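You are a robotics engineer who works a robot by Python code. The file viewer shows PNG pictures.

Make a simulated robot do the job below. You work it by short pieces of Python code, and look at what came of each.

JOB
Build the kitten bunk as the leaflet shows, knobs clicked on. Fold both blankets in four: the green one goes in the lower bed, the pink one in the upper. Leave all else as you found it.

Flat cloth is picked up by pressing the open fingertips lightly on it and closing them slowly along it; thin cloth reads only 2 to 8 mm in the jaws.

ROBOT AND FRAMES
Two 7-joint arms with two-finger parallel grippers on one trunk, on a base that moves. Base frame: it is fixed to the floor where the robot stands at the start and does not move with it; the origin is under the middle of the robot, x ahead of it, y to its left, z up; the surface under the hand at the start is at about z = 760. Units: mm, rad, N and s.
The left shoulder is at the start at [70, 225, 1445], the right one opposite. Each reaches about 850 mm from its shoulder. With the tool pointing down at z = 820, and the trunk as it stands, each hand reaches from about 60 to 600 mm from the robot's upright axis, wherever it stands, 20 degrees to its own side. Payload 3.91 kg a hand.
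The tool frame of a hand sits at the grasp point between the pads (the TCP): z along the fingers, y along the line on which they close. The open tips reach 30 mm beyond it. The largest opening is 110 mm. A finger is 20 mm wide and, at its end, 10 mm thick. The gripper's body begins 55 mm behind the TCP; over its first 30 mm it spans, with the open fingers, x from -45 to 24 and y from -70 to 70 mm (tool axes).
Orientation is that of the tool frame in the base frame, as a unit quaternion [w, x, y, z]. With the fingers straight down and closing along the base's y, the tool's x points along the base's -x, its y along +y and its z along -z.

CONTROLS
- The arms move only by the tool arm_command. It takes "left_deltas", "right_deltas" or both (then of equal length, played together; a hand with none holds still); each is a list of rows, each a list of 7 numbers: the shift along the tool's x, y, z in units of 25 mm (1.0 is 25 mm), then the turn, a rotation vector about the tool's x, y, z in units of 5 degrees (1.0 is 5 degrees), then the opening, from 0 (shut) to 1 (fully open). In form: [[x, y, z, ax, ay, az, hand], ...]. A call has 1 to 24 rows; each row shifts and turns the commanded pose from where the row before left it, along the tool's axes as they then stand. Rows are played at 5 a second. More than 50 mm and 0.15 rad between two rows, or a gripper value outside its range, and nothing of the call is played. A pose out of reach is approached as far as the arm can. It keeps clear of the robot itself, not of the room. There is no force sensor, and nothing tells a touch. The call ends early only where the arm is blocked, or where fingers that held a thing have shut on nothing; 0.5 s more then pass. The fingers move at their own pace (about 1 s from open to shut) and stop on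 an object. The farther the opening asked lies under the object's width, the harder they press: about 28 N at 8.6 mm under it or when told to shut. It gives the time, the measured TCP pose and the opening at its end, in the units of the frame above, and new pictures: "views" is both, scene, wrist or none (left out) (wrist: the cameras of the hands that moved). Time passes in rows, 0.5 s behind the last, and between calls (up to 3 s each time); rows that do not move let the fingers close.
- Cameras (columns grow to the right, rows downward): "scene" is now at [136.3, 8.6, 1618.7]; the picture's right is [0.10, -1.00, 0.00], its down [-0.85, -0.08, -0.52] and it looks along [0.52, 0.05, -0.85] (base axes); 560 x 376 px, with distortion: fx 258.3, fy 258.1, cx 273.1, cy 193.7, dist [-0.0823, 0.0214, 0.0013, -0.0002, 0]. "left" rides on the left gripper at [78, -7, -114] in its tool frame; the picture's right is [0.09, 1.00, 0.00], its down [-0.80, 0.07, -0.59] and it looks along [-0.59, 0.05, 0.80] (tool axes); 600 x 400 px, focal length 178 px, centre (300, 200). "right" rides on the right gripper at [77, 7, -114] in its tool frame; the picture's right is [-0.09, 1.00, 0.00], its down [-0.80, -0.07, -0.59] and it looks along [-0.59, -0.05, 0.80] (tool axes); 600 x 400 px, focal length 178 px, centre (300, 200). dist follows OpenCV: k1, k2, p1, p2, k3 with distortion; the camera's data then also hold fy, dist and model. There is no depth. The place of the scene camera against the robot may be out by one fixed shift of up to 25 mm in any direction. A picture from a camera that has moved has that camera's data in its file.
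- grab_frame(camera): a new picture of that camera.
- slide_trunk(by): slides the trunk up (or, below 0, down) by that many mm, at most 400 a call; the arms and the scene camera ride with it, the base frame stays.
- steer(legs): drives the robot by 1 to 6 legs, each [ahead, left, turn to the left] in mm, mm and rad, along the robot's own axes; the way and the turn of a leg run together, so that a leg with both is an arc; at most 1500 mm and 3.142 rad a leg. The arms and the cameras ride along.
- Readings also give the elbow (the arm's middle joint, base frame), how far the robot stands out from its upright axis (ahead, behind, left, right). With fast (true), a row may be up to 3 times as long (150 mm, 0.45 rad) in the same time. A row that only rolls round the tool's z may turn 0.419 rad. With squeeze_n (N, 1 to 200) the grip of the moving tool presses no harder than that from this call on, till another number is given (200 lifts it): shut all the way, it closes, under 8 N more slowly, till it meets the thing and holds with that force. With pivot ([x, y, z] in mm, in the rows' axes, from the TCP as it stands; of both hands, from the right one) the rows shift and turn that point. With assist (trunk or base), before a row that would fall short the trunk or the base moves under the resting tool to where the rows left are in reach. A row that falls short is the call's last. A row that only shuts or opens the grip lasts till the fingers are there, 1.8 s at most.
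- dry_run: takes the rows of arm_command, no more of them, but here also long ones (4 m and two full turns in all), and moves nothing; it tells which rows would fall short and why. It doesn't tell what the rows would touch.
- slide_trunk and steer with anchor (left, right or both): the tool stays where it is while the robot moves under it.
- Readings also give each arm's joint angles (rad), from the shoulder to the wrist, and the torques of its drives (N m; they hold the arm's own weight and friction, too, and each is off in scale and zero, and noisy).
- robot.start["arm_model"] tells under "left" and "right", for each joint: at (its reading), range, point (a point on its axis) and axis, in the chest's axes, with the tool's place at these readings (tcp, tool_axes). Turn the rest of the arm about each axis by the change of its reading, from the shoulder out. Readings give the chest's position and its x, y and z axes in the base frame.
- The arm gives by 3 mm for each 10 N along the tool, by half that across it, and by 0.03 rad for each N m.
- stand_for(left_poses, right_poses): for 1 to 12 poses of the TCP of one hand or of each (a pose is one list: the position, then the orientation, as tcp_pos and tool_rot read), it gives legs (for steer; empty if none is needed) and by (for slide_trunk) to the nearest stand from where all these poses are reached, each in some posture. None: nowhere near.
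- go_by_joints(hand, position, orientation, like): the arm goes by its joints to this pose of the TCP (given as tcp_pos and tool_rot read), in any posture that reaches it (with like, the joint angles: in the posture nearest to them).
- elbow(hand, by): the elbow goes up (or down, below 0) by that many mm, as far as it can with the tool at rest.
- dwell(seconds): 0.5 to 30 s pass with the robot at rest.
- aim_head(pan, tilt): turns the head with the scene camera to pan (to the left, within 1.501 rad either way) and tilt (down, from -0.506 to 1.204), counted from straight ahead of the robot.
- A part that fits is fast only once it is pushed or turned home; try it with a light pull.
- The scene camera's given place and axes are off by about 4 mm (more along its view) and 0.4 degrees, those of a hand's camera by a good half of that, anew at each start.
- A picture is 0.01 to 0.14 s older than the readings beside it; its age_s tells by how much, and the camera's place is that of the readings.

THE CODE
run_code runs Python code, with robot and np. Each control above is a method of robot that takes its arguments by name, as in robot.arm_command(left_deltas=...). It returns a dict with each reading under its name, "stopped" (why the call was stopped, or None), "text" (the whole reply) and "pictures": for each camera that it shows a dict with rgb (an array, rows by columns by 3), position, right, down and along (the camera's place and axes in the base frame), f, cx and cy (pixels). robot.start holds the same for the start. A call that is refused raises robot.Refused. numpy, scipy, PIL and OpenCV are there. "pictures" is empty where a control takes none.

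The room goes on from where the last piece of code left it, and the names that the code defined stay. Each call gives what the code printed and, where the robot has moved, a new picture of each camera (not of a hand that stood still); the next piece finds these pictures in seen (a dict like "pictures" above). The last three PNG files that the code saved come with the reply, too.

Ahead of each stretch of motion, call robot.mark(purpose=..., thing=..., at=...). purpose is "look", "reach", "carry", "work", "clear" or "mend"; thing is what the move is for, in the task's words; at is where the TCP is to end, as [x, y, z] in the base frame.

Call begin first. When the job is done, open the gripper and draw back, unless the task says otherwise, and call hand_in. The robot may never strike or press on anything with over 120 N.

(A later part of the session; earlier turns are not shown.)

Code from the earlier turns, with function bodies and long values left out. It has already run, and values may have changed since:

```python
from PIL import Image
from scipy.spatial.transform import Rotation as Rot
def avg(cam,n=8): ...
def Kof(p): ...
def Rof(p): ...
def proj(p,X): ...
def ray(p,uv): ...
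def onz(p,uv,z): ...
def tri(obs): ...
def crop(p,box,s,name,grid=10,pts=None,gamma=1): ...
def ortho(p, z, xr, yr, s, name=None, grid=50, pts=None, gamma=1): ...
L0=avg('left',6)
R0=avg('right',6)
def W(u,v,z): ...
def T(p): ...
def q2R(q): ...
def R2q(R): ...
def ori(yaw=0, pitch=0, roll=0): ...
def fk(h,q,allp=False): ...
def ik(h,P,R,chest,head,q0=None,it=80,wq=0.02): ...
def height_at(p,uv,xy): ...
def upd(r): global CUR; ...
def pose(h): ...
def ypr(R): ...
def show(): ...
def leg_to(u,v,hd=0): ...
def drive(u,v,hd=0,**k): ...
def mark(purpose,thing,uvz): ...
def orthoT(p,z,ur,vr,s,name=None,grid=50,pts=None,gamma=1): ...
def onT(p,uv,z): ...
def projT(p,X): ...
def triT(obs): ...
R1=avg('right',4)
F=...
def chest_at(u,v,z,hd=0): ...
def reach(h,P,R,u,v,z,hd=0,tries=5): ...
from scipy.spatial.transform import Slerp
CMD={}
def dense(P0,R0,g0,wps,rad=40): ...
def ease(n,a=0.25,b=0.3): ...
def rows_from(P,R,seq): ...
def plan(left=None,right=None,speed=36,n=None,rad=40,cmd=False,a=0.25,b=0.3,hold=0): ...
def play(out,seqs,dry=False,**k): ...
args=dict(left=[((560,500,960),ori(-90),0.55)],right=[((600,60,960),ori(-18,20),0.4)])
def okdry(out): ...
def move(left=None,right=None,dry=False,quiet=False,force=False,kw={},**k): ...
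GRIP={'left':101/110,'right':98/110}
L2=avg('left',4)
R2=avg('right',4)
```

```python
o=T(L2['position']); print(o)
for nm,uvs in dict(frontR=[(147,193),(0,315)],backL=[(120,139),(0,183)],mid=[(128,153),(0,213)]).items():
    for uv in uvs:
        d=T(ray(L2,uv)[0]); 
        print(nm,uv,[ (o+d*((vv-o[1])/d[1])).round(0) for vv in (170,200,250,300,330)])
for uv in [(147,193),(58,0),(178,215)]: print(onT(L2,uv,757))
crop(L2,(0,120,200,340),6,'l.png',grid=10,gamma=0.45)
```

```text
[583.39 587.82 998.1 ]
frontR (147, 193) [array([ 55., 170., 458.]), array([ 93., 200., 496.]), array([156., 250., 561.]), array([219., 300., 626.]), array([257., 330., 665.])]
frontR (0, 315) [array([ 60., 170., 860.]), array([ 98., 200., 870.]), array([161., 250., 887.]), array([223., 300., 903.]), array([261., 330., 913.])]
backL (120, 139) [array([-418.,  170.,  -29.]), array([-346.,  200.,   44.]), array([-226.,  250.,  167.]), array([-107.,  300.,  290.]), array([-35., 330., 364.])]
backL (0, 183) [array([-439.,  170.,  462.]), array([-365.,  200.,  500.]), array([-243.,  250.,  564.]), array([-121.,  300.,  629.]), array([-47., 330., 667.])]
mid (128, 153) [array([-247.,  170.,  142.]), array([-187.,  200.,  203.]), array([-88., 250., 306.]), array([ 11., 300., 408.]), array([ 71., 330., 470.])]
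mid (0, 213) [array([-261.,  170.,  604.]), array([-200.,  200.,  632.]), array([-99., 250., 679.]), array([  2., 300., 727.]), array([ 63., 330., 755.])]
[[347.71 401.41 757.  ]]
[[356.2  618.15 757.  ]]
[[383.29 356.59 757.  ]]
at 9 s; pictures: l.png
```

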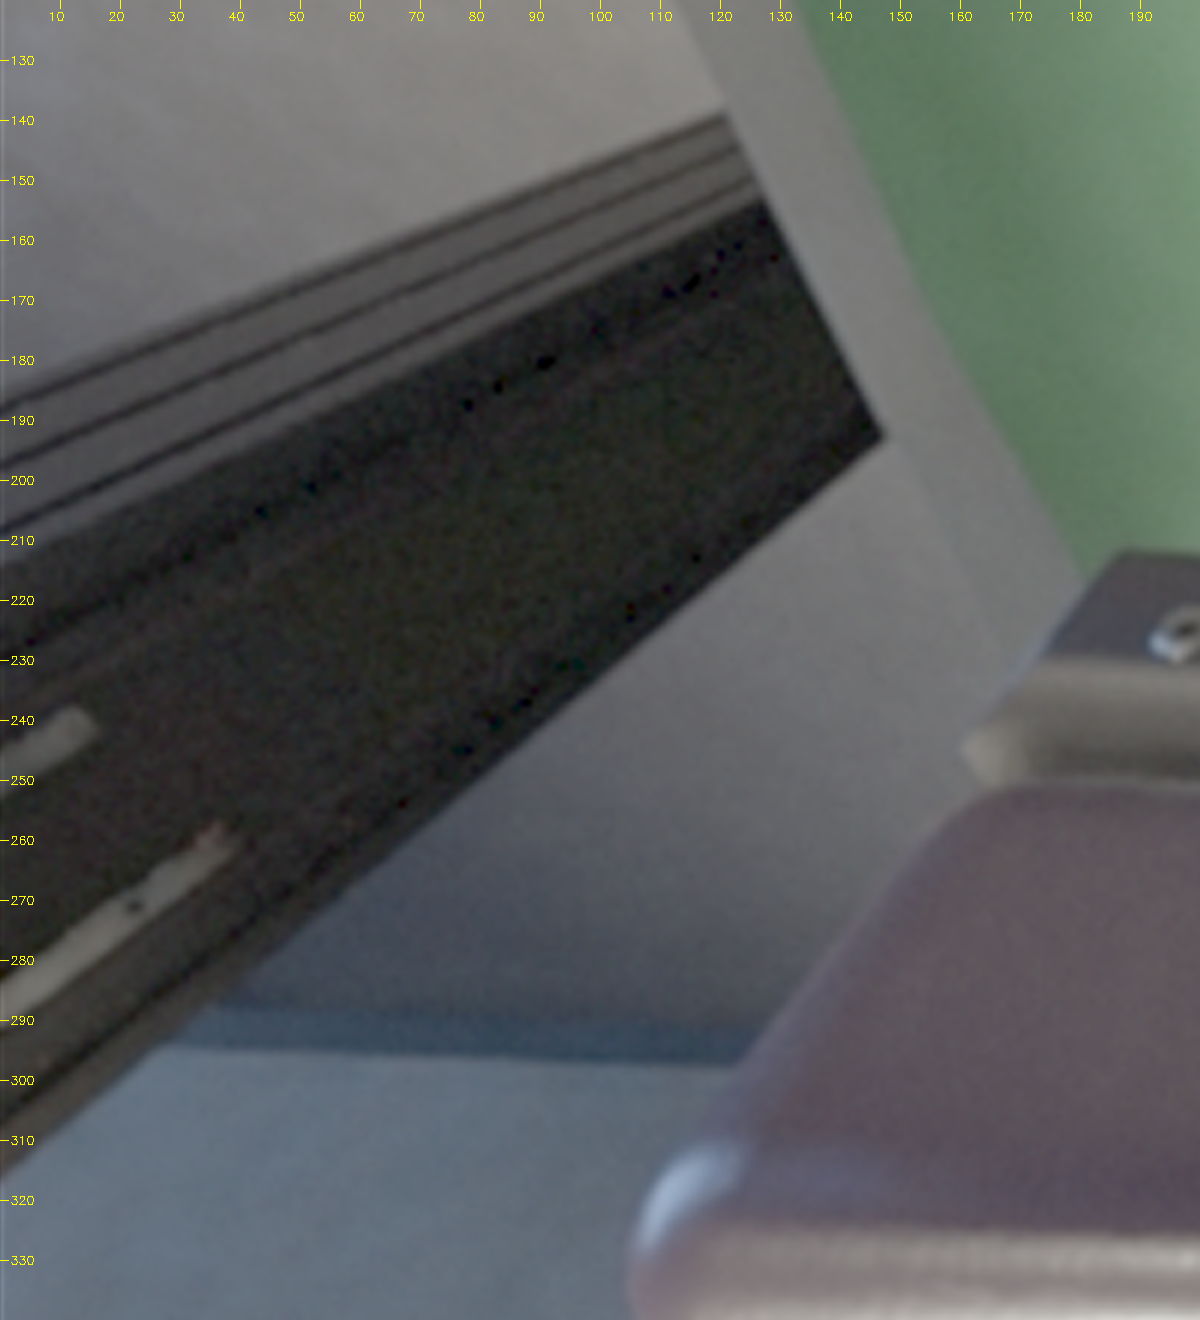

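```python
def fingerpts(P,R,gap):
    pts=[]
    for s in(-1,1):
        for x in(-10,10):
            for y in(gap/2,gap/2+10):
                pts.append(P+R@np.array([x,s*y,30]))
    return np.array(pts)
P,R=pose('right'); a=crop(R2,(240,150,360,230),8,None,grid=10,pts=proj(R2,fingerpts(P,R,44)),gamma=0.6)
P,R=pose('left'); b=crop(L2,(240,150,360,230),8,None,grid=10,pts=proj(L2,fingerpts(P,R,61)),gamma=0.6)
Image.fromarray(np.hstack([a,b])).save('a.png')
crop(R2,(40,0,400,230),4.8,'r.png',grid=10,gamma=0.8)
```

```text
at 9 s; pictures: a.png, r.png
```

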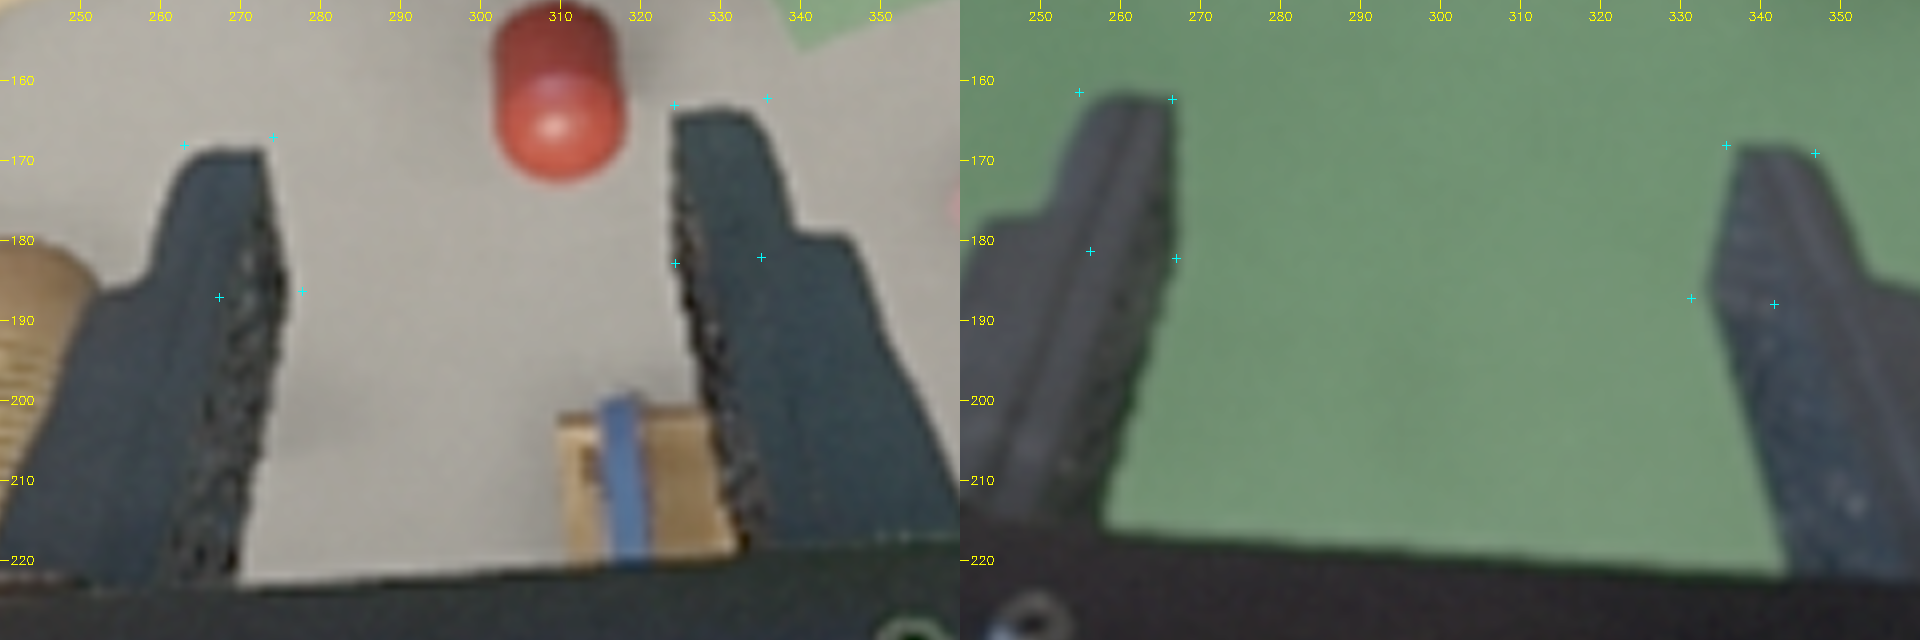

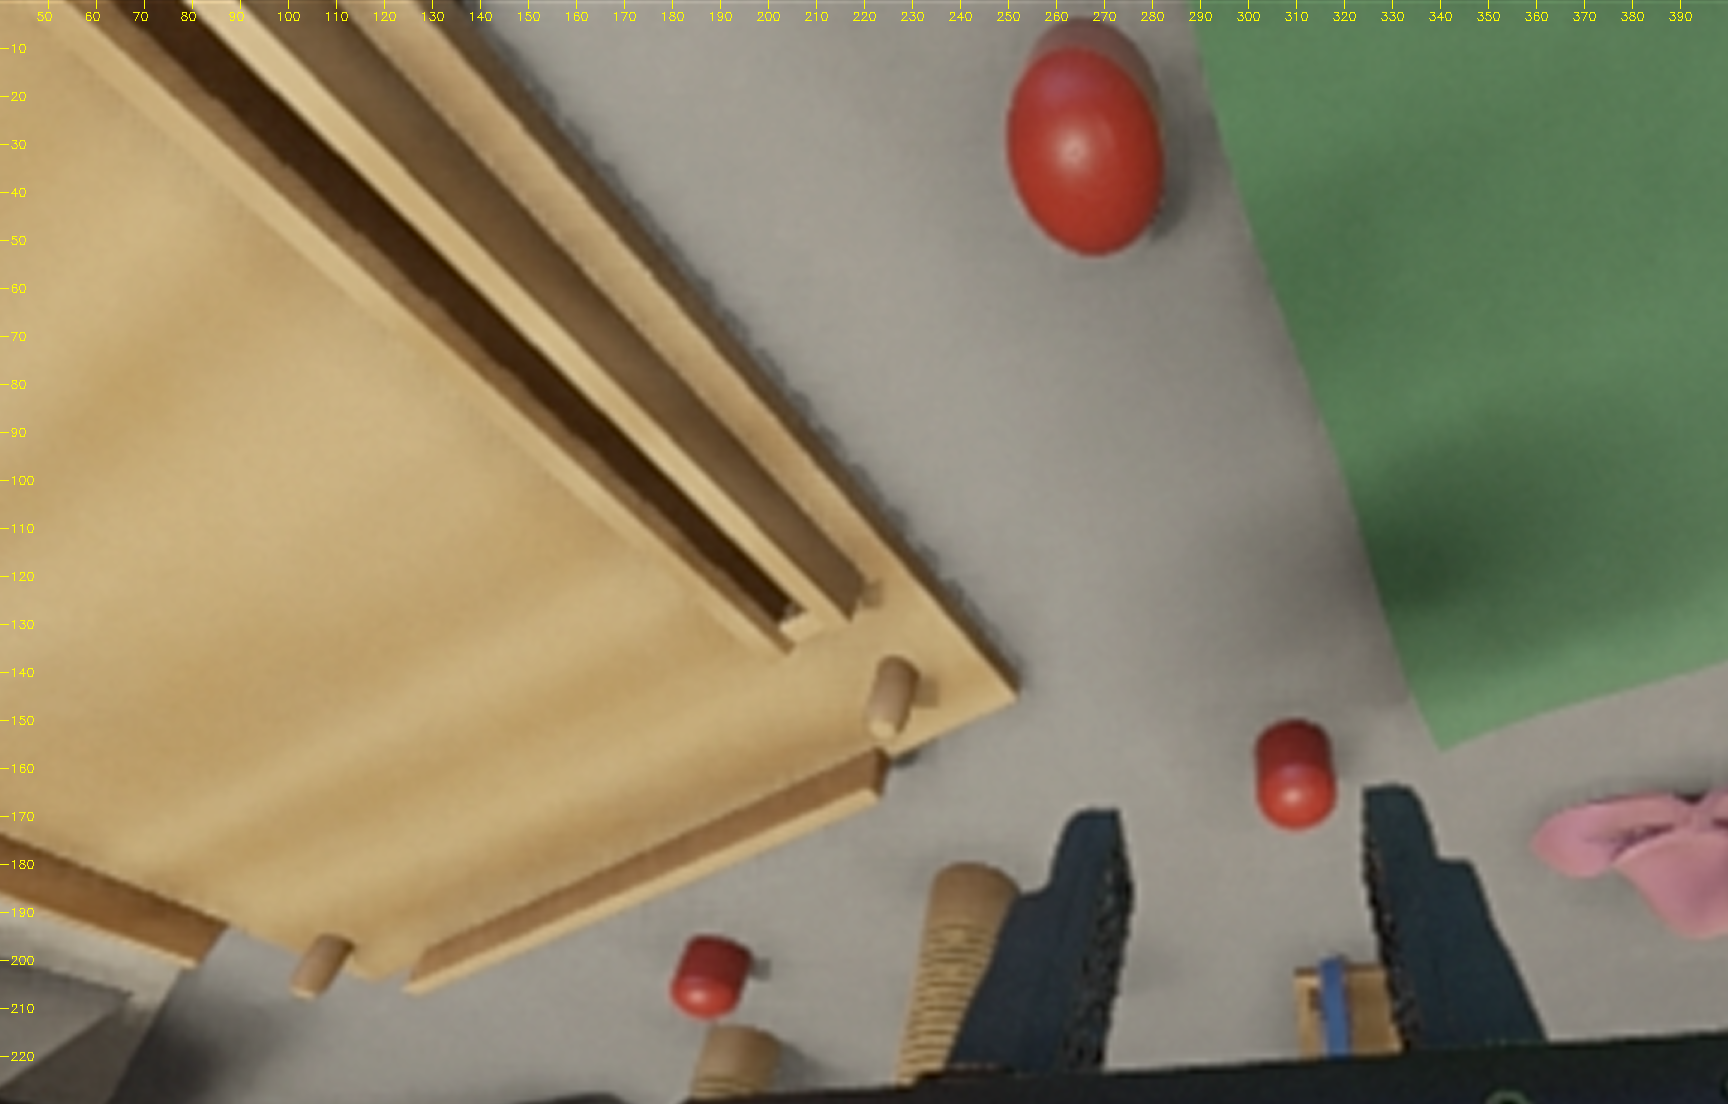

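```python
mark('reach','headboard',(778,50,951))
r=drive(278,250,0)
r=upd(robot.slide_trunk(by=-160,anchor='both')); show()
L3=avg('left',4);R3=avg('right',4);S3=avg('scene',8)
crop(S3,(0,0,560,376),3,'s.png',grid=20)
```

```text
t 11.0 stopped None base uv [281.79 247.39] head 0.21 chest z 1444.5 out [530.0, 260.0, 380.0, 340.0]
  left [748.17 510.86 884.4 ] ypr [-90.08   0.11   0.23] gap 61.0 elb [ 436.56  569.26 1173.  ] q [ 0.24  0.34 -0.15  1.19 -1.1  -1.16 -0.43] tq [ 9.74  3.05  3.56  6.92 -0.09 -0.15  0.18]
  right [778.78  50.68 950.4 ] ypr [-18.11  20.16   0.32] gap 44.0 elb [ 364.77  -25.47 1148.  ] q [-0.02  0.18 -0.29  1.64  0.13 -1.28  0.52] tq [8.46 0.61 0.82 7.93 0.21 0.27 0.08]
t 14.8 stopped None base uv [281.67 247.32] head 0.21 chest z 1357.7 out [530.0, 260.0, 380.0, 340.0]
  left [747.88 510.52 885.1 ] ypr [-90.08   0.04   0.32] gap 61.0 elb [ 445.96  453.88 1073.  ] q [ 0.26 -0.09  0.47  1.4  -1.46 -1.77 -0.55] tq [10.16  0.8  -3.1   6.39  0.08 -0.07  0.14]
  right [778.16  49.91 951.3 ] ypr [-18.11  20.27   0.32] gap 44.0 elb [ 372.08  -29.5  1063.  ] q [ 0.01  0.2  -0.27  1.86  0.12 -1.52  0.5 ] tq [ 9.3  -0.09  1.23  7.32  0.11  0.41  0.06]
at 15 s; pictures: scene, right, left, s.png
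```

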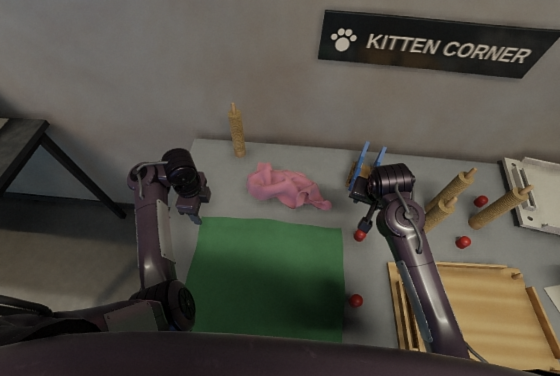

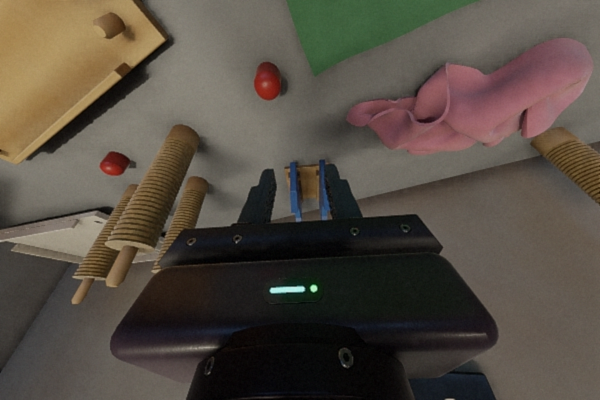

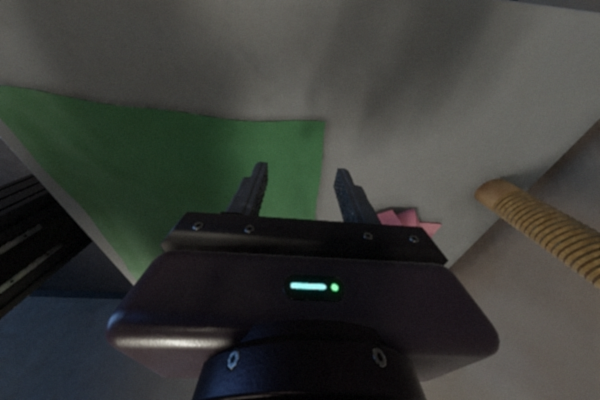

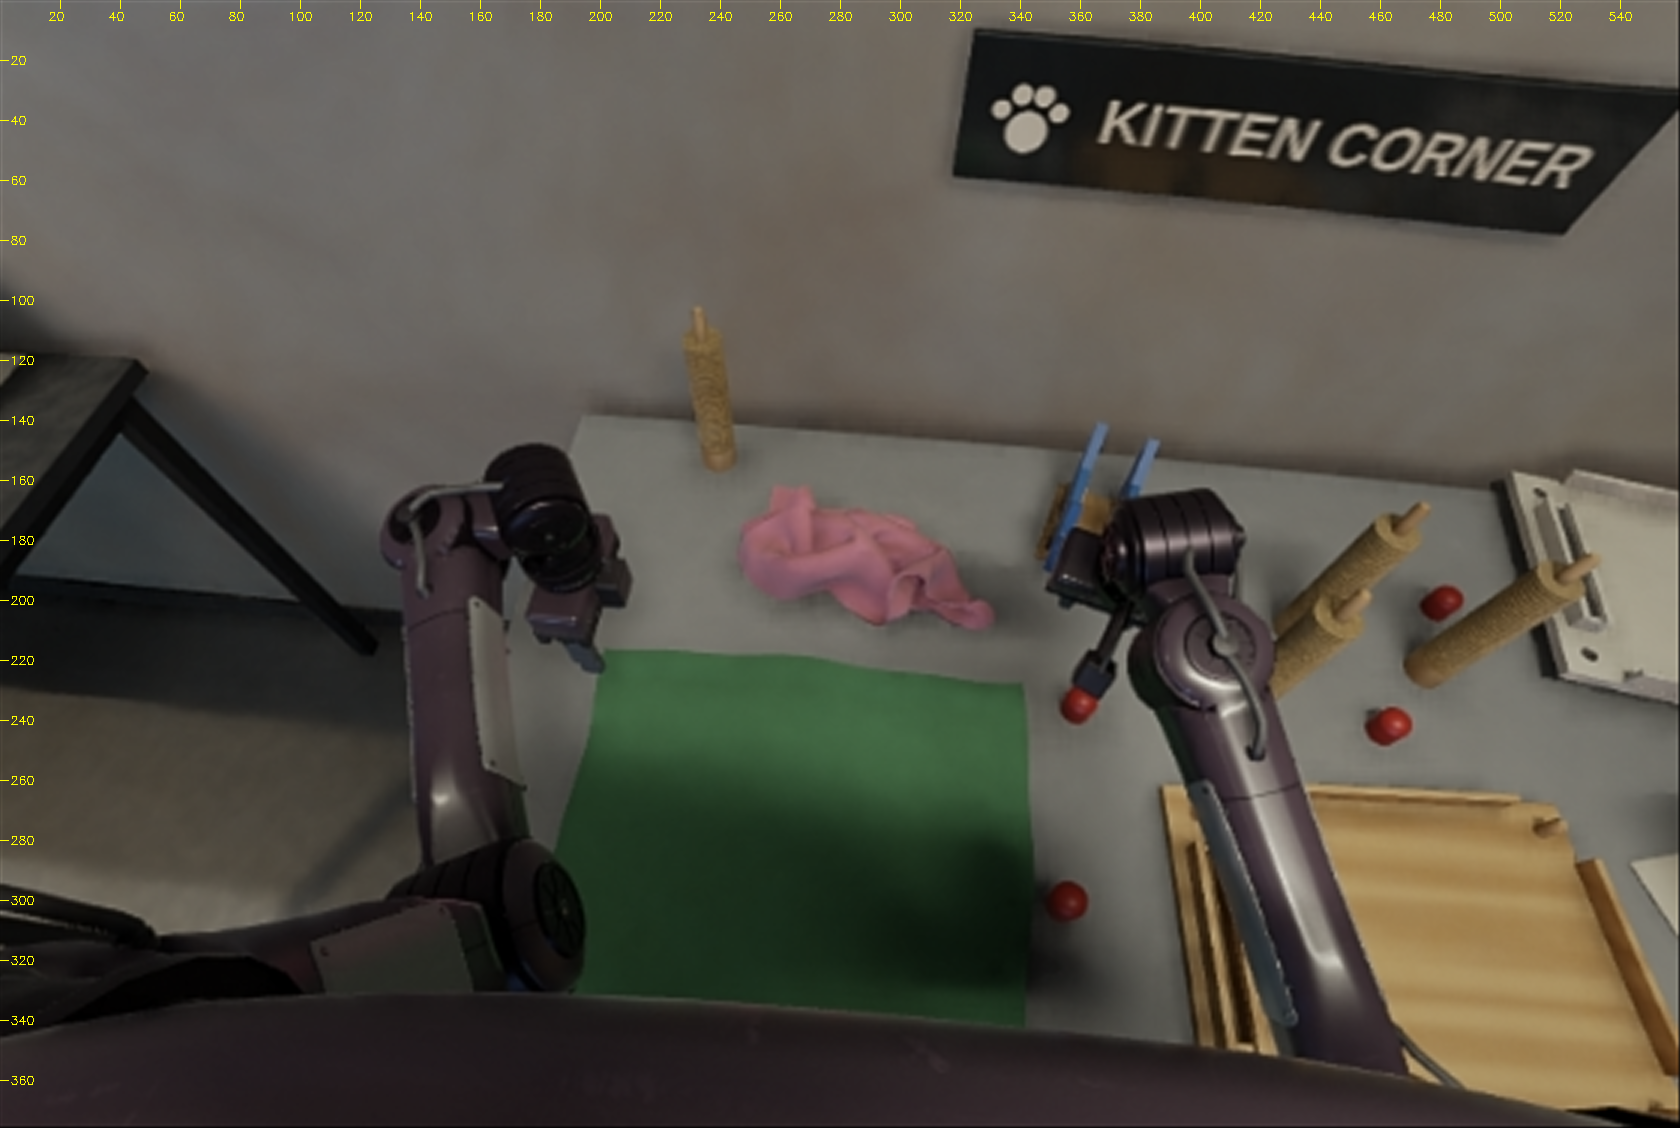

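```python
print(r['text'][:300])
HB={k:triT(v)[0] for k,v in F.items()}
pts=[HB[k] for k in HB if k[:2] in('R_','L_')]
a=crop(R3,(270,150,350,230),10,None,pts=projT(R3,pts)); b=crop(S3,(330,130,410,210),10,None,pts=projT(S3,pts))
Image.fromarray(np.hstack([a,b])).save('a.png')
for z in(1357,1320,1300,1280):
    for pitch in(20,25):
        q,e,er=reach('right',(987,-45,823),ori(-18.4,pitch),279,250,z,tries=2); print(z,pitch,round(e,1),q)
```

```text
clock: 14.8
left_tcp_pos: [589.9, 687.0, 885.1]
left_tool_rot: [0.002, 0.609, 0.793, 0.002]
left_finger_gap: 61.0
left_joint angles: [0.264, -0.094, 0.469, 1.403, -1.463, -1.768, -0.55]
left_joint torques: [10.16, 0.8, -3.1, 6.39, 0.08, -0.07, 0.14]
left_elbow: [313.0, 554.0, 1073.0]
left hand out o
1357 20 29.0 [ 0.74  0.03  0.08  0.48  0.19 -0.87  0.07]
1357 25 5.4 [ 0.89  0.08 -0.14  0.19 -0.   -0.66  0.38]
1320 20 0.1 [ 0.87  0.08 -0.03  0.34  0.04 -0.88  0.26]
1320 25 0.2 [ 0.75  0.08 -0.06  0.53  0.05 -0.87  0.29]
1300 20 0.3 [ 0.8   0.08 -0.03  0.53  0.04 -0.99  0.25]
1300 25 0.0 [ 0.71  0.09 -0.06  0.66  0.05 -0.95  0.28]
1280 20 0.1 [ 0.76  0.08 -0.02  0.65  0.05 -1.07  0.25]
1280 25 0.0 [ 0.68  0.09 -0.06  0.76  0.05 -1.02  0.28]
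at 15 s; pictures: a.png
```

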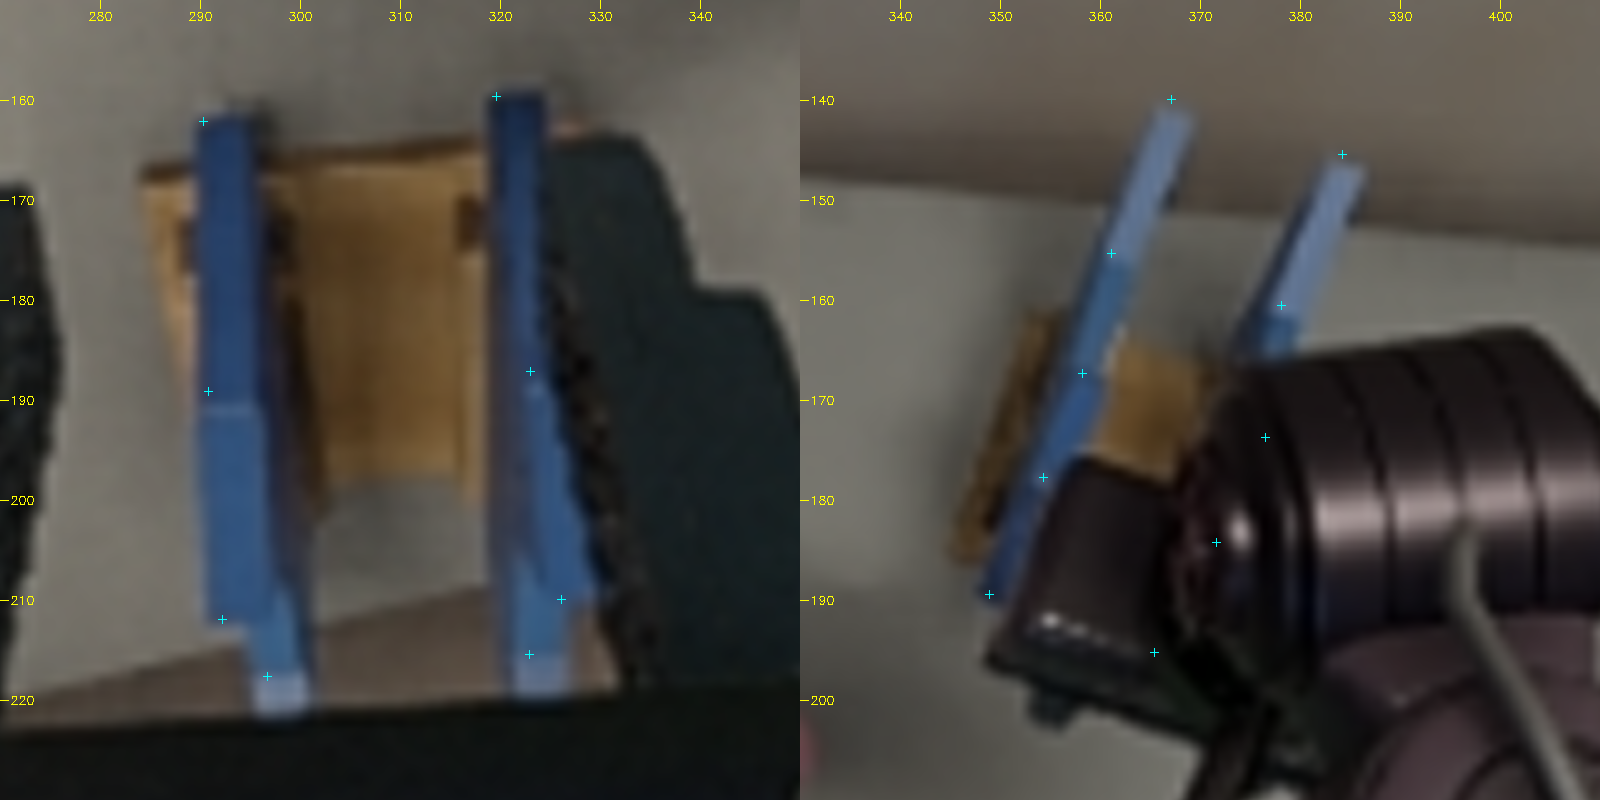

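```python
mark('reach','headboard',(962,-33,893))
r=upd(robot.slide_trunk(by=-65,anchor='right')); show()
Rg=ori(-18.4,22)
G=np.array([987.4,-42.5,822]); zt=T(Rg[:,2])
pre=G-zt*75; print(pre)
r=move(right=[((900,-8,935),Rg,0.38),(pre,Rg,0.38)])
R4=avg('right',5)
crop(R4,(200,20,400,230),5,'r.png',pts=projT(R4,pts),gamma=0.8)
```

```text
t 16.4 stopped None base uv [281.77 247.29] head 0.21 chest z 1292.3 out [530.0, 260.0, 380.0, 340.0]
  left [747.95 510.81 819.7 ] ypr [-90.08   0.11   0.23] gap 61.0 elb [ 446.22  454.84 1008.  ] q [ 0.27 -0.09  0.47  1.4  -1.46 -1.77 -0.55] tq [10.03  0.93 -3.14  6.75  0.15 -0.06  0.13]
  right [778.19  50.01 951.4 ] ypr [-18.14  20.27   0.44] gap 44.0 elb [391.02 -28.37 999.  ] q [ 0.07  0.19 -0.25  1.98  0.11 -1.7   0.48] tq [ 9.23 -0.08  1.32  6.95  0.04  0.41  0.06]
[960.74 -33.63 891.54]
rows 8
t 18.5 stopped None base uv [281.67 247.32] head 0.21 chest z 1292.4 out [710.0, 260.0, 380.0, 340.0]
  left [747.73 510.77 819.2 ] ypr [-90.08   0.02   0.16] gap 61.0 elb [ 445.09  454.11 1008.  ] q [ 0.26 -0.09  0.47  1.41 -1.46 -1.77 -0.55] tq [10.2   0.26 -2.8   6.93  0.07 -0.12  0.12]
  right [960.49 -33.42 891.3 ] ypr [-18.53  21.92  -0.02] gap 41.0 elb [ 528.46   -6.26 1052.  ] q [ 0.57  0.1  -0.05  1.11  0.03 -1.31  0.31] tq [16.77  1.71  0.93  7.78  0.    0.44  0.02]
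at 18 s; pictures: scene, right, left, r.png
```

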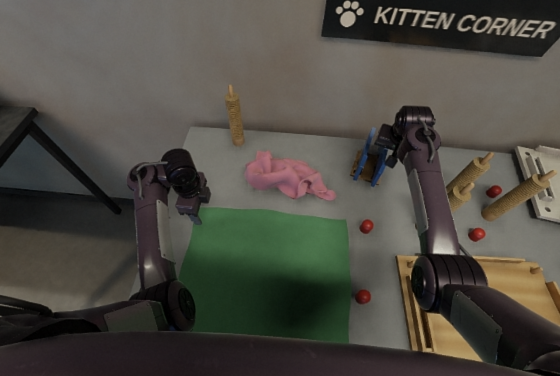

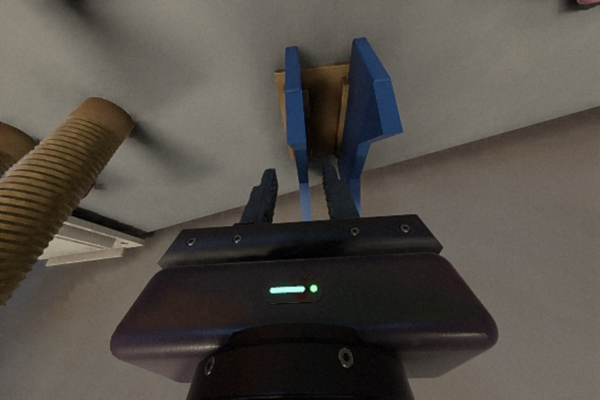

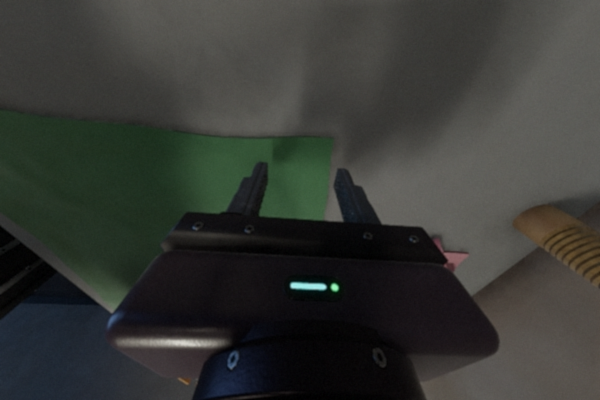

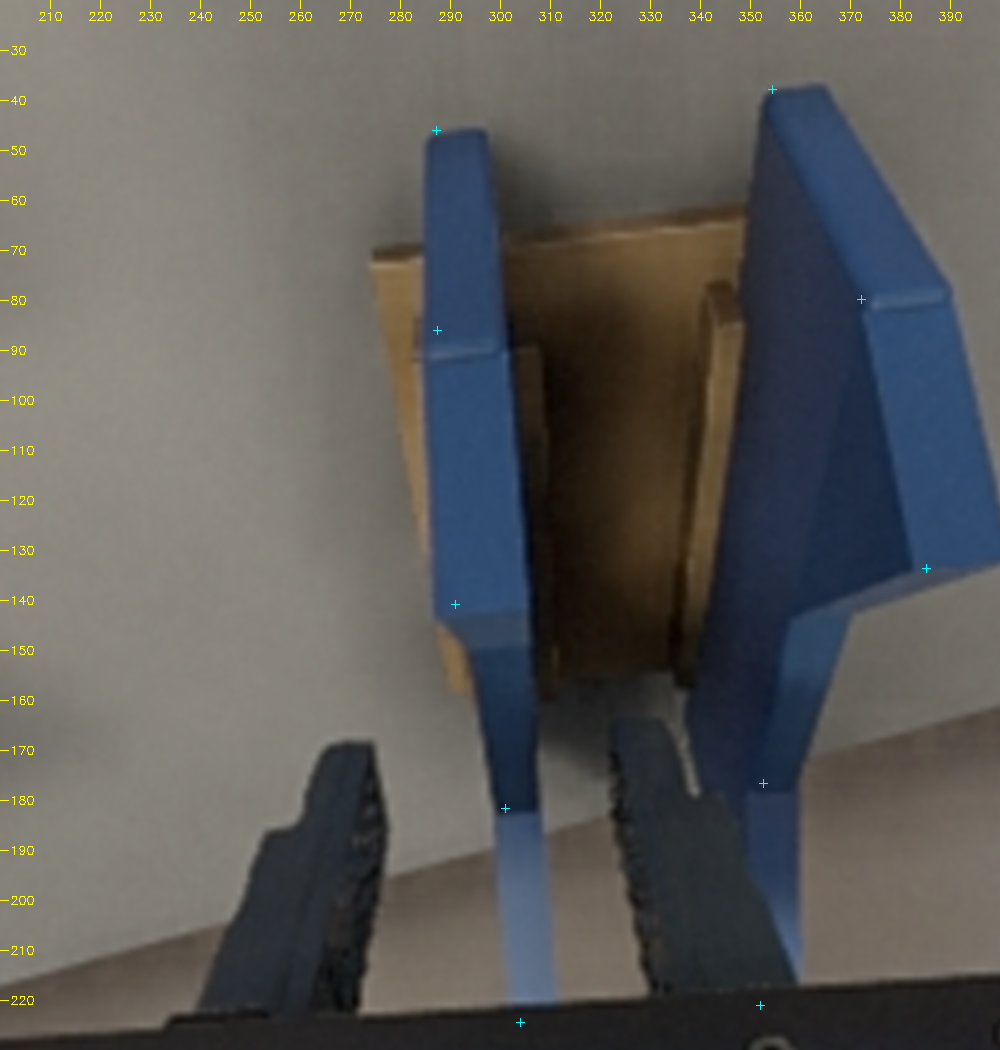

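```python
F2={'R_nb':[(R3,(292.3,162)),(R4,(291.5,46))],'R_ns':[(R3,(293,191)),(R4,(292.7,90.3))],'R_nt':[(R3,(294,212.3)),(R4,(296.3,142.3))],'R_fv':[(R3,(297.5,218)),(R4,(303.5,182.5))],
'L_nb':[(R3,(321.5,159.3)),(R4,(359,37.5))],'L_fv':[(R3,(323.5,215.5)),(R4,(353.5,178.5))]}
H2={}
for k,v in F2.items():
    X,e=triT(v); H2[k]=X; print(k,X,e,X-HB[k])
print('near valley',onT(R4,(299.5,149.5),H2['R_fv'][2]))
print('thick',onT(R4,[(287.2,143),(305.3,141.7)],H2['R_nt'][2]))
P,R=pose('right')
for k,X in H2.items(): print(k,'tool',R.T@(W(*X)-P))
d=H2['R_fv']-H2['R_ns']; print(np.degrees(np.arctan2(d[1],d[0])))
```

```text
R_nb [912.33 -16.39 764.47] [array([-0.1,  0. ]), array([0.1, 0. ])] [ 1.74  3.54 -0.41]
R_ns [914.19 -16.83 836.87] [array([-0.1,  0. ]), array([0.3, 0. ])] [2.6  3.04 3.49]
R_nt [927.58 -21.24 873.79] [array([0.1, 0. ]), array([-0.2, -0. ])] [2.16 2.69 0.39]
R_fv [1012.76  -49.77  838.58] [array([0.2, 0. ]), array([-0.5, -0.1])] [1.27 1.99 0.99]
L_nb [931.13  40.64 763.74] [array([0.1, 0. ]), array([-0.1, -0. ])] [ 1.52  3.7  -0.56]
L_fv [1036.69    6.12  834.19] [array([0.2, 0.1]), array([-0.3, -0.3])] [ 7.86 -0.04 -3.3 ]
near valley [[964.13 -33.42 838.58]]
thick [[925.64 -26.83 873.79]
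 [929.65 -15.59 873.79]]
R_nb tool [94.73  0.88 98.59]
R_ns tool [65.94  1.04 32.14]
R_nt tool [39.08  1.09  3.15]
R_fv tool [-31.11   1.13  69.35]
L_nb tool [95.29 60.94 99.13]
L_fv tool [-34.04  61.74  75.24]
-18.482914673773642
at 18 s; pictures: none, as the robot has not moved
```

```python
def grip(h,g,sq=None,quiet=False):
    k={} if sq is None else {'squeeze_n':sq}
    hs=[h] if isinstance(h,str) else list(h)
    r=upd(robot.arm_command(**{x+'_deltas':[[0,0,0,0,0,0,float(g)]] for x in hs},**k))
    for x in hs: GRIP[x]=g
    if not quiet: show()
    return r
G=np.array([988.4,-41.2,829])
mark('reach','headboard',G)
move(right=[(G,Rg,0.33)],speed=22)
grip('right',0)
R5=avg('right',4); PG=pose('right')
crop(R5,(200,0,400,230),4,'r.png',gamma=0.8)
```

```text
rows 4
t 20.3 stopped None base uv [281.67 247.32] head 0.21 chest z 1292.3 out [740.0, 260.0, 380.0, 340.0]
  left [747.93 510.72 819.  ] ypr [-90.08   0.02   0.16] gap 61.0 elb [ 445.09  454.11 1008.  ] q [ 0.26 -0.09  0.47  1.41 -1.46 -1.77 -0.55] tq [10.47  0.56 -2.83  7.15  0.04 -0.12  0.08]
  right [989.33 -41.69 828.7 ] ypr [-18.19  22.03   0.03] gap 37.0 elb [ 565.37   -3.74 1083.  ] q [ 0.73  0.09 -0.06  0.68  0.02 -1.04  0.3 ] tq [18.42  0.81 -0.01  7.69  0.18  0.3   0.07]
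t 21.1 stopped None base uv [281.67 247.32] head 0.21 chest z 1292.3 out [730.0, 260.0, 380.0, 340.0]
  left [747.95 510.81 819.1 ] ypr [-90.08   0.02   0.16] gap 61.0 elb [ 445.09  454.11 1008.  ] q [ 0.26 -0.09  0.47  1.41 -1.46 -1.77 -0.55] tq [10.47  0.65 -2.91  7.04  0.03 -0.12  0.13]
  right [988.97 -41.9  828.4 ] ypr [-18.19  21.92   0.03] gap 11.6 elb [ 565.37   -3.74 1083.  ] q [ 0.73  0.09 -0.06  0.68  0.02 -1.04  0.3 ] tq [19.14  1.66  0.19  7.47  0.09  0.38  0.04]
at 21 s; pictures: scene, right, r.png
```

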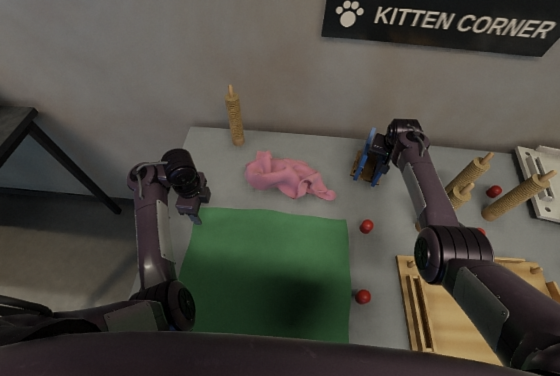

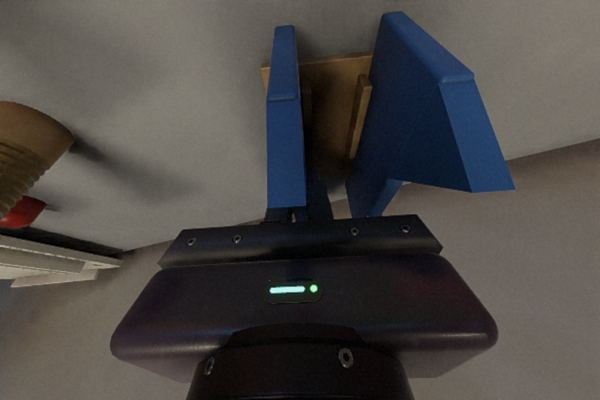

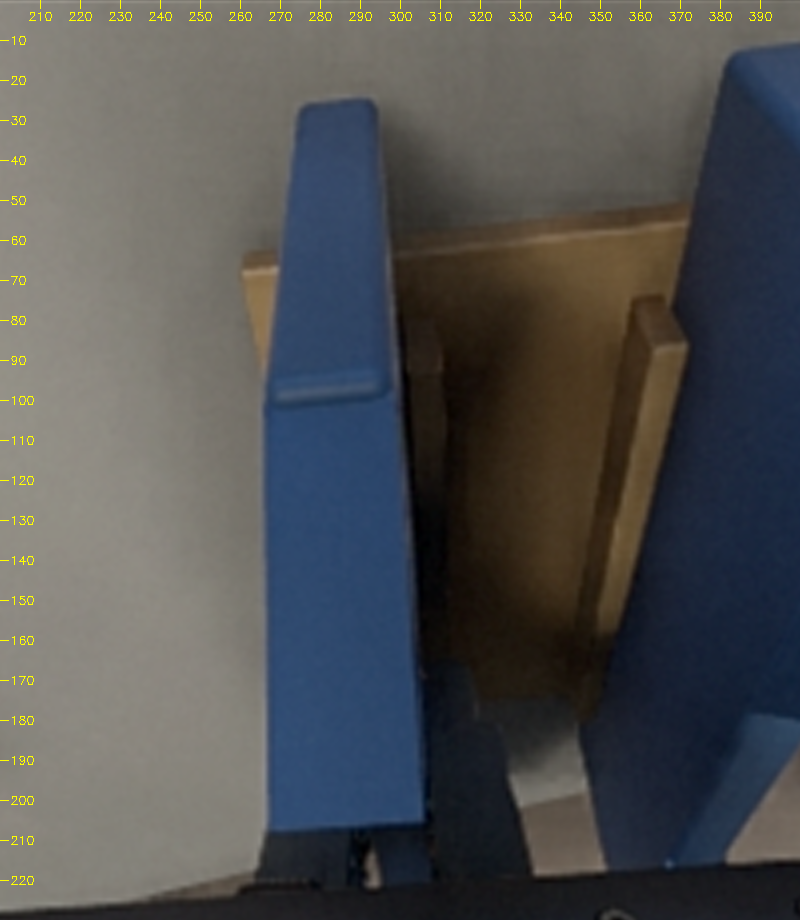

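```python
a=crop(R1,(110,55,215,210),7,None,grid=5,gamma=0.8)
b=crop(L0,(125,45,250,200),7,None,grid=5,gamma=0.8)
Image.fromarray(np.hstack([a,b])).save('a.png')
a=crop(R2,(185,105,265,175),10,None,grid=5,gamma=0.8)
b=crop(R0,(315,120,385,190),10,None,grid=5,gamma=0.8)
Image.fromarray(np.hstack([a,b])).save('b.png')
crop(R3,(0,0,340,180),5,'c.png',grid=10,gamma=0.8)
```

```text
at 21 s; pictures: a.png, b.png, c.png
```

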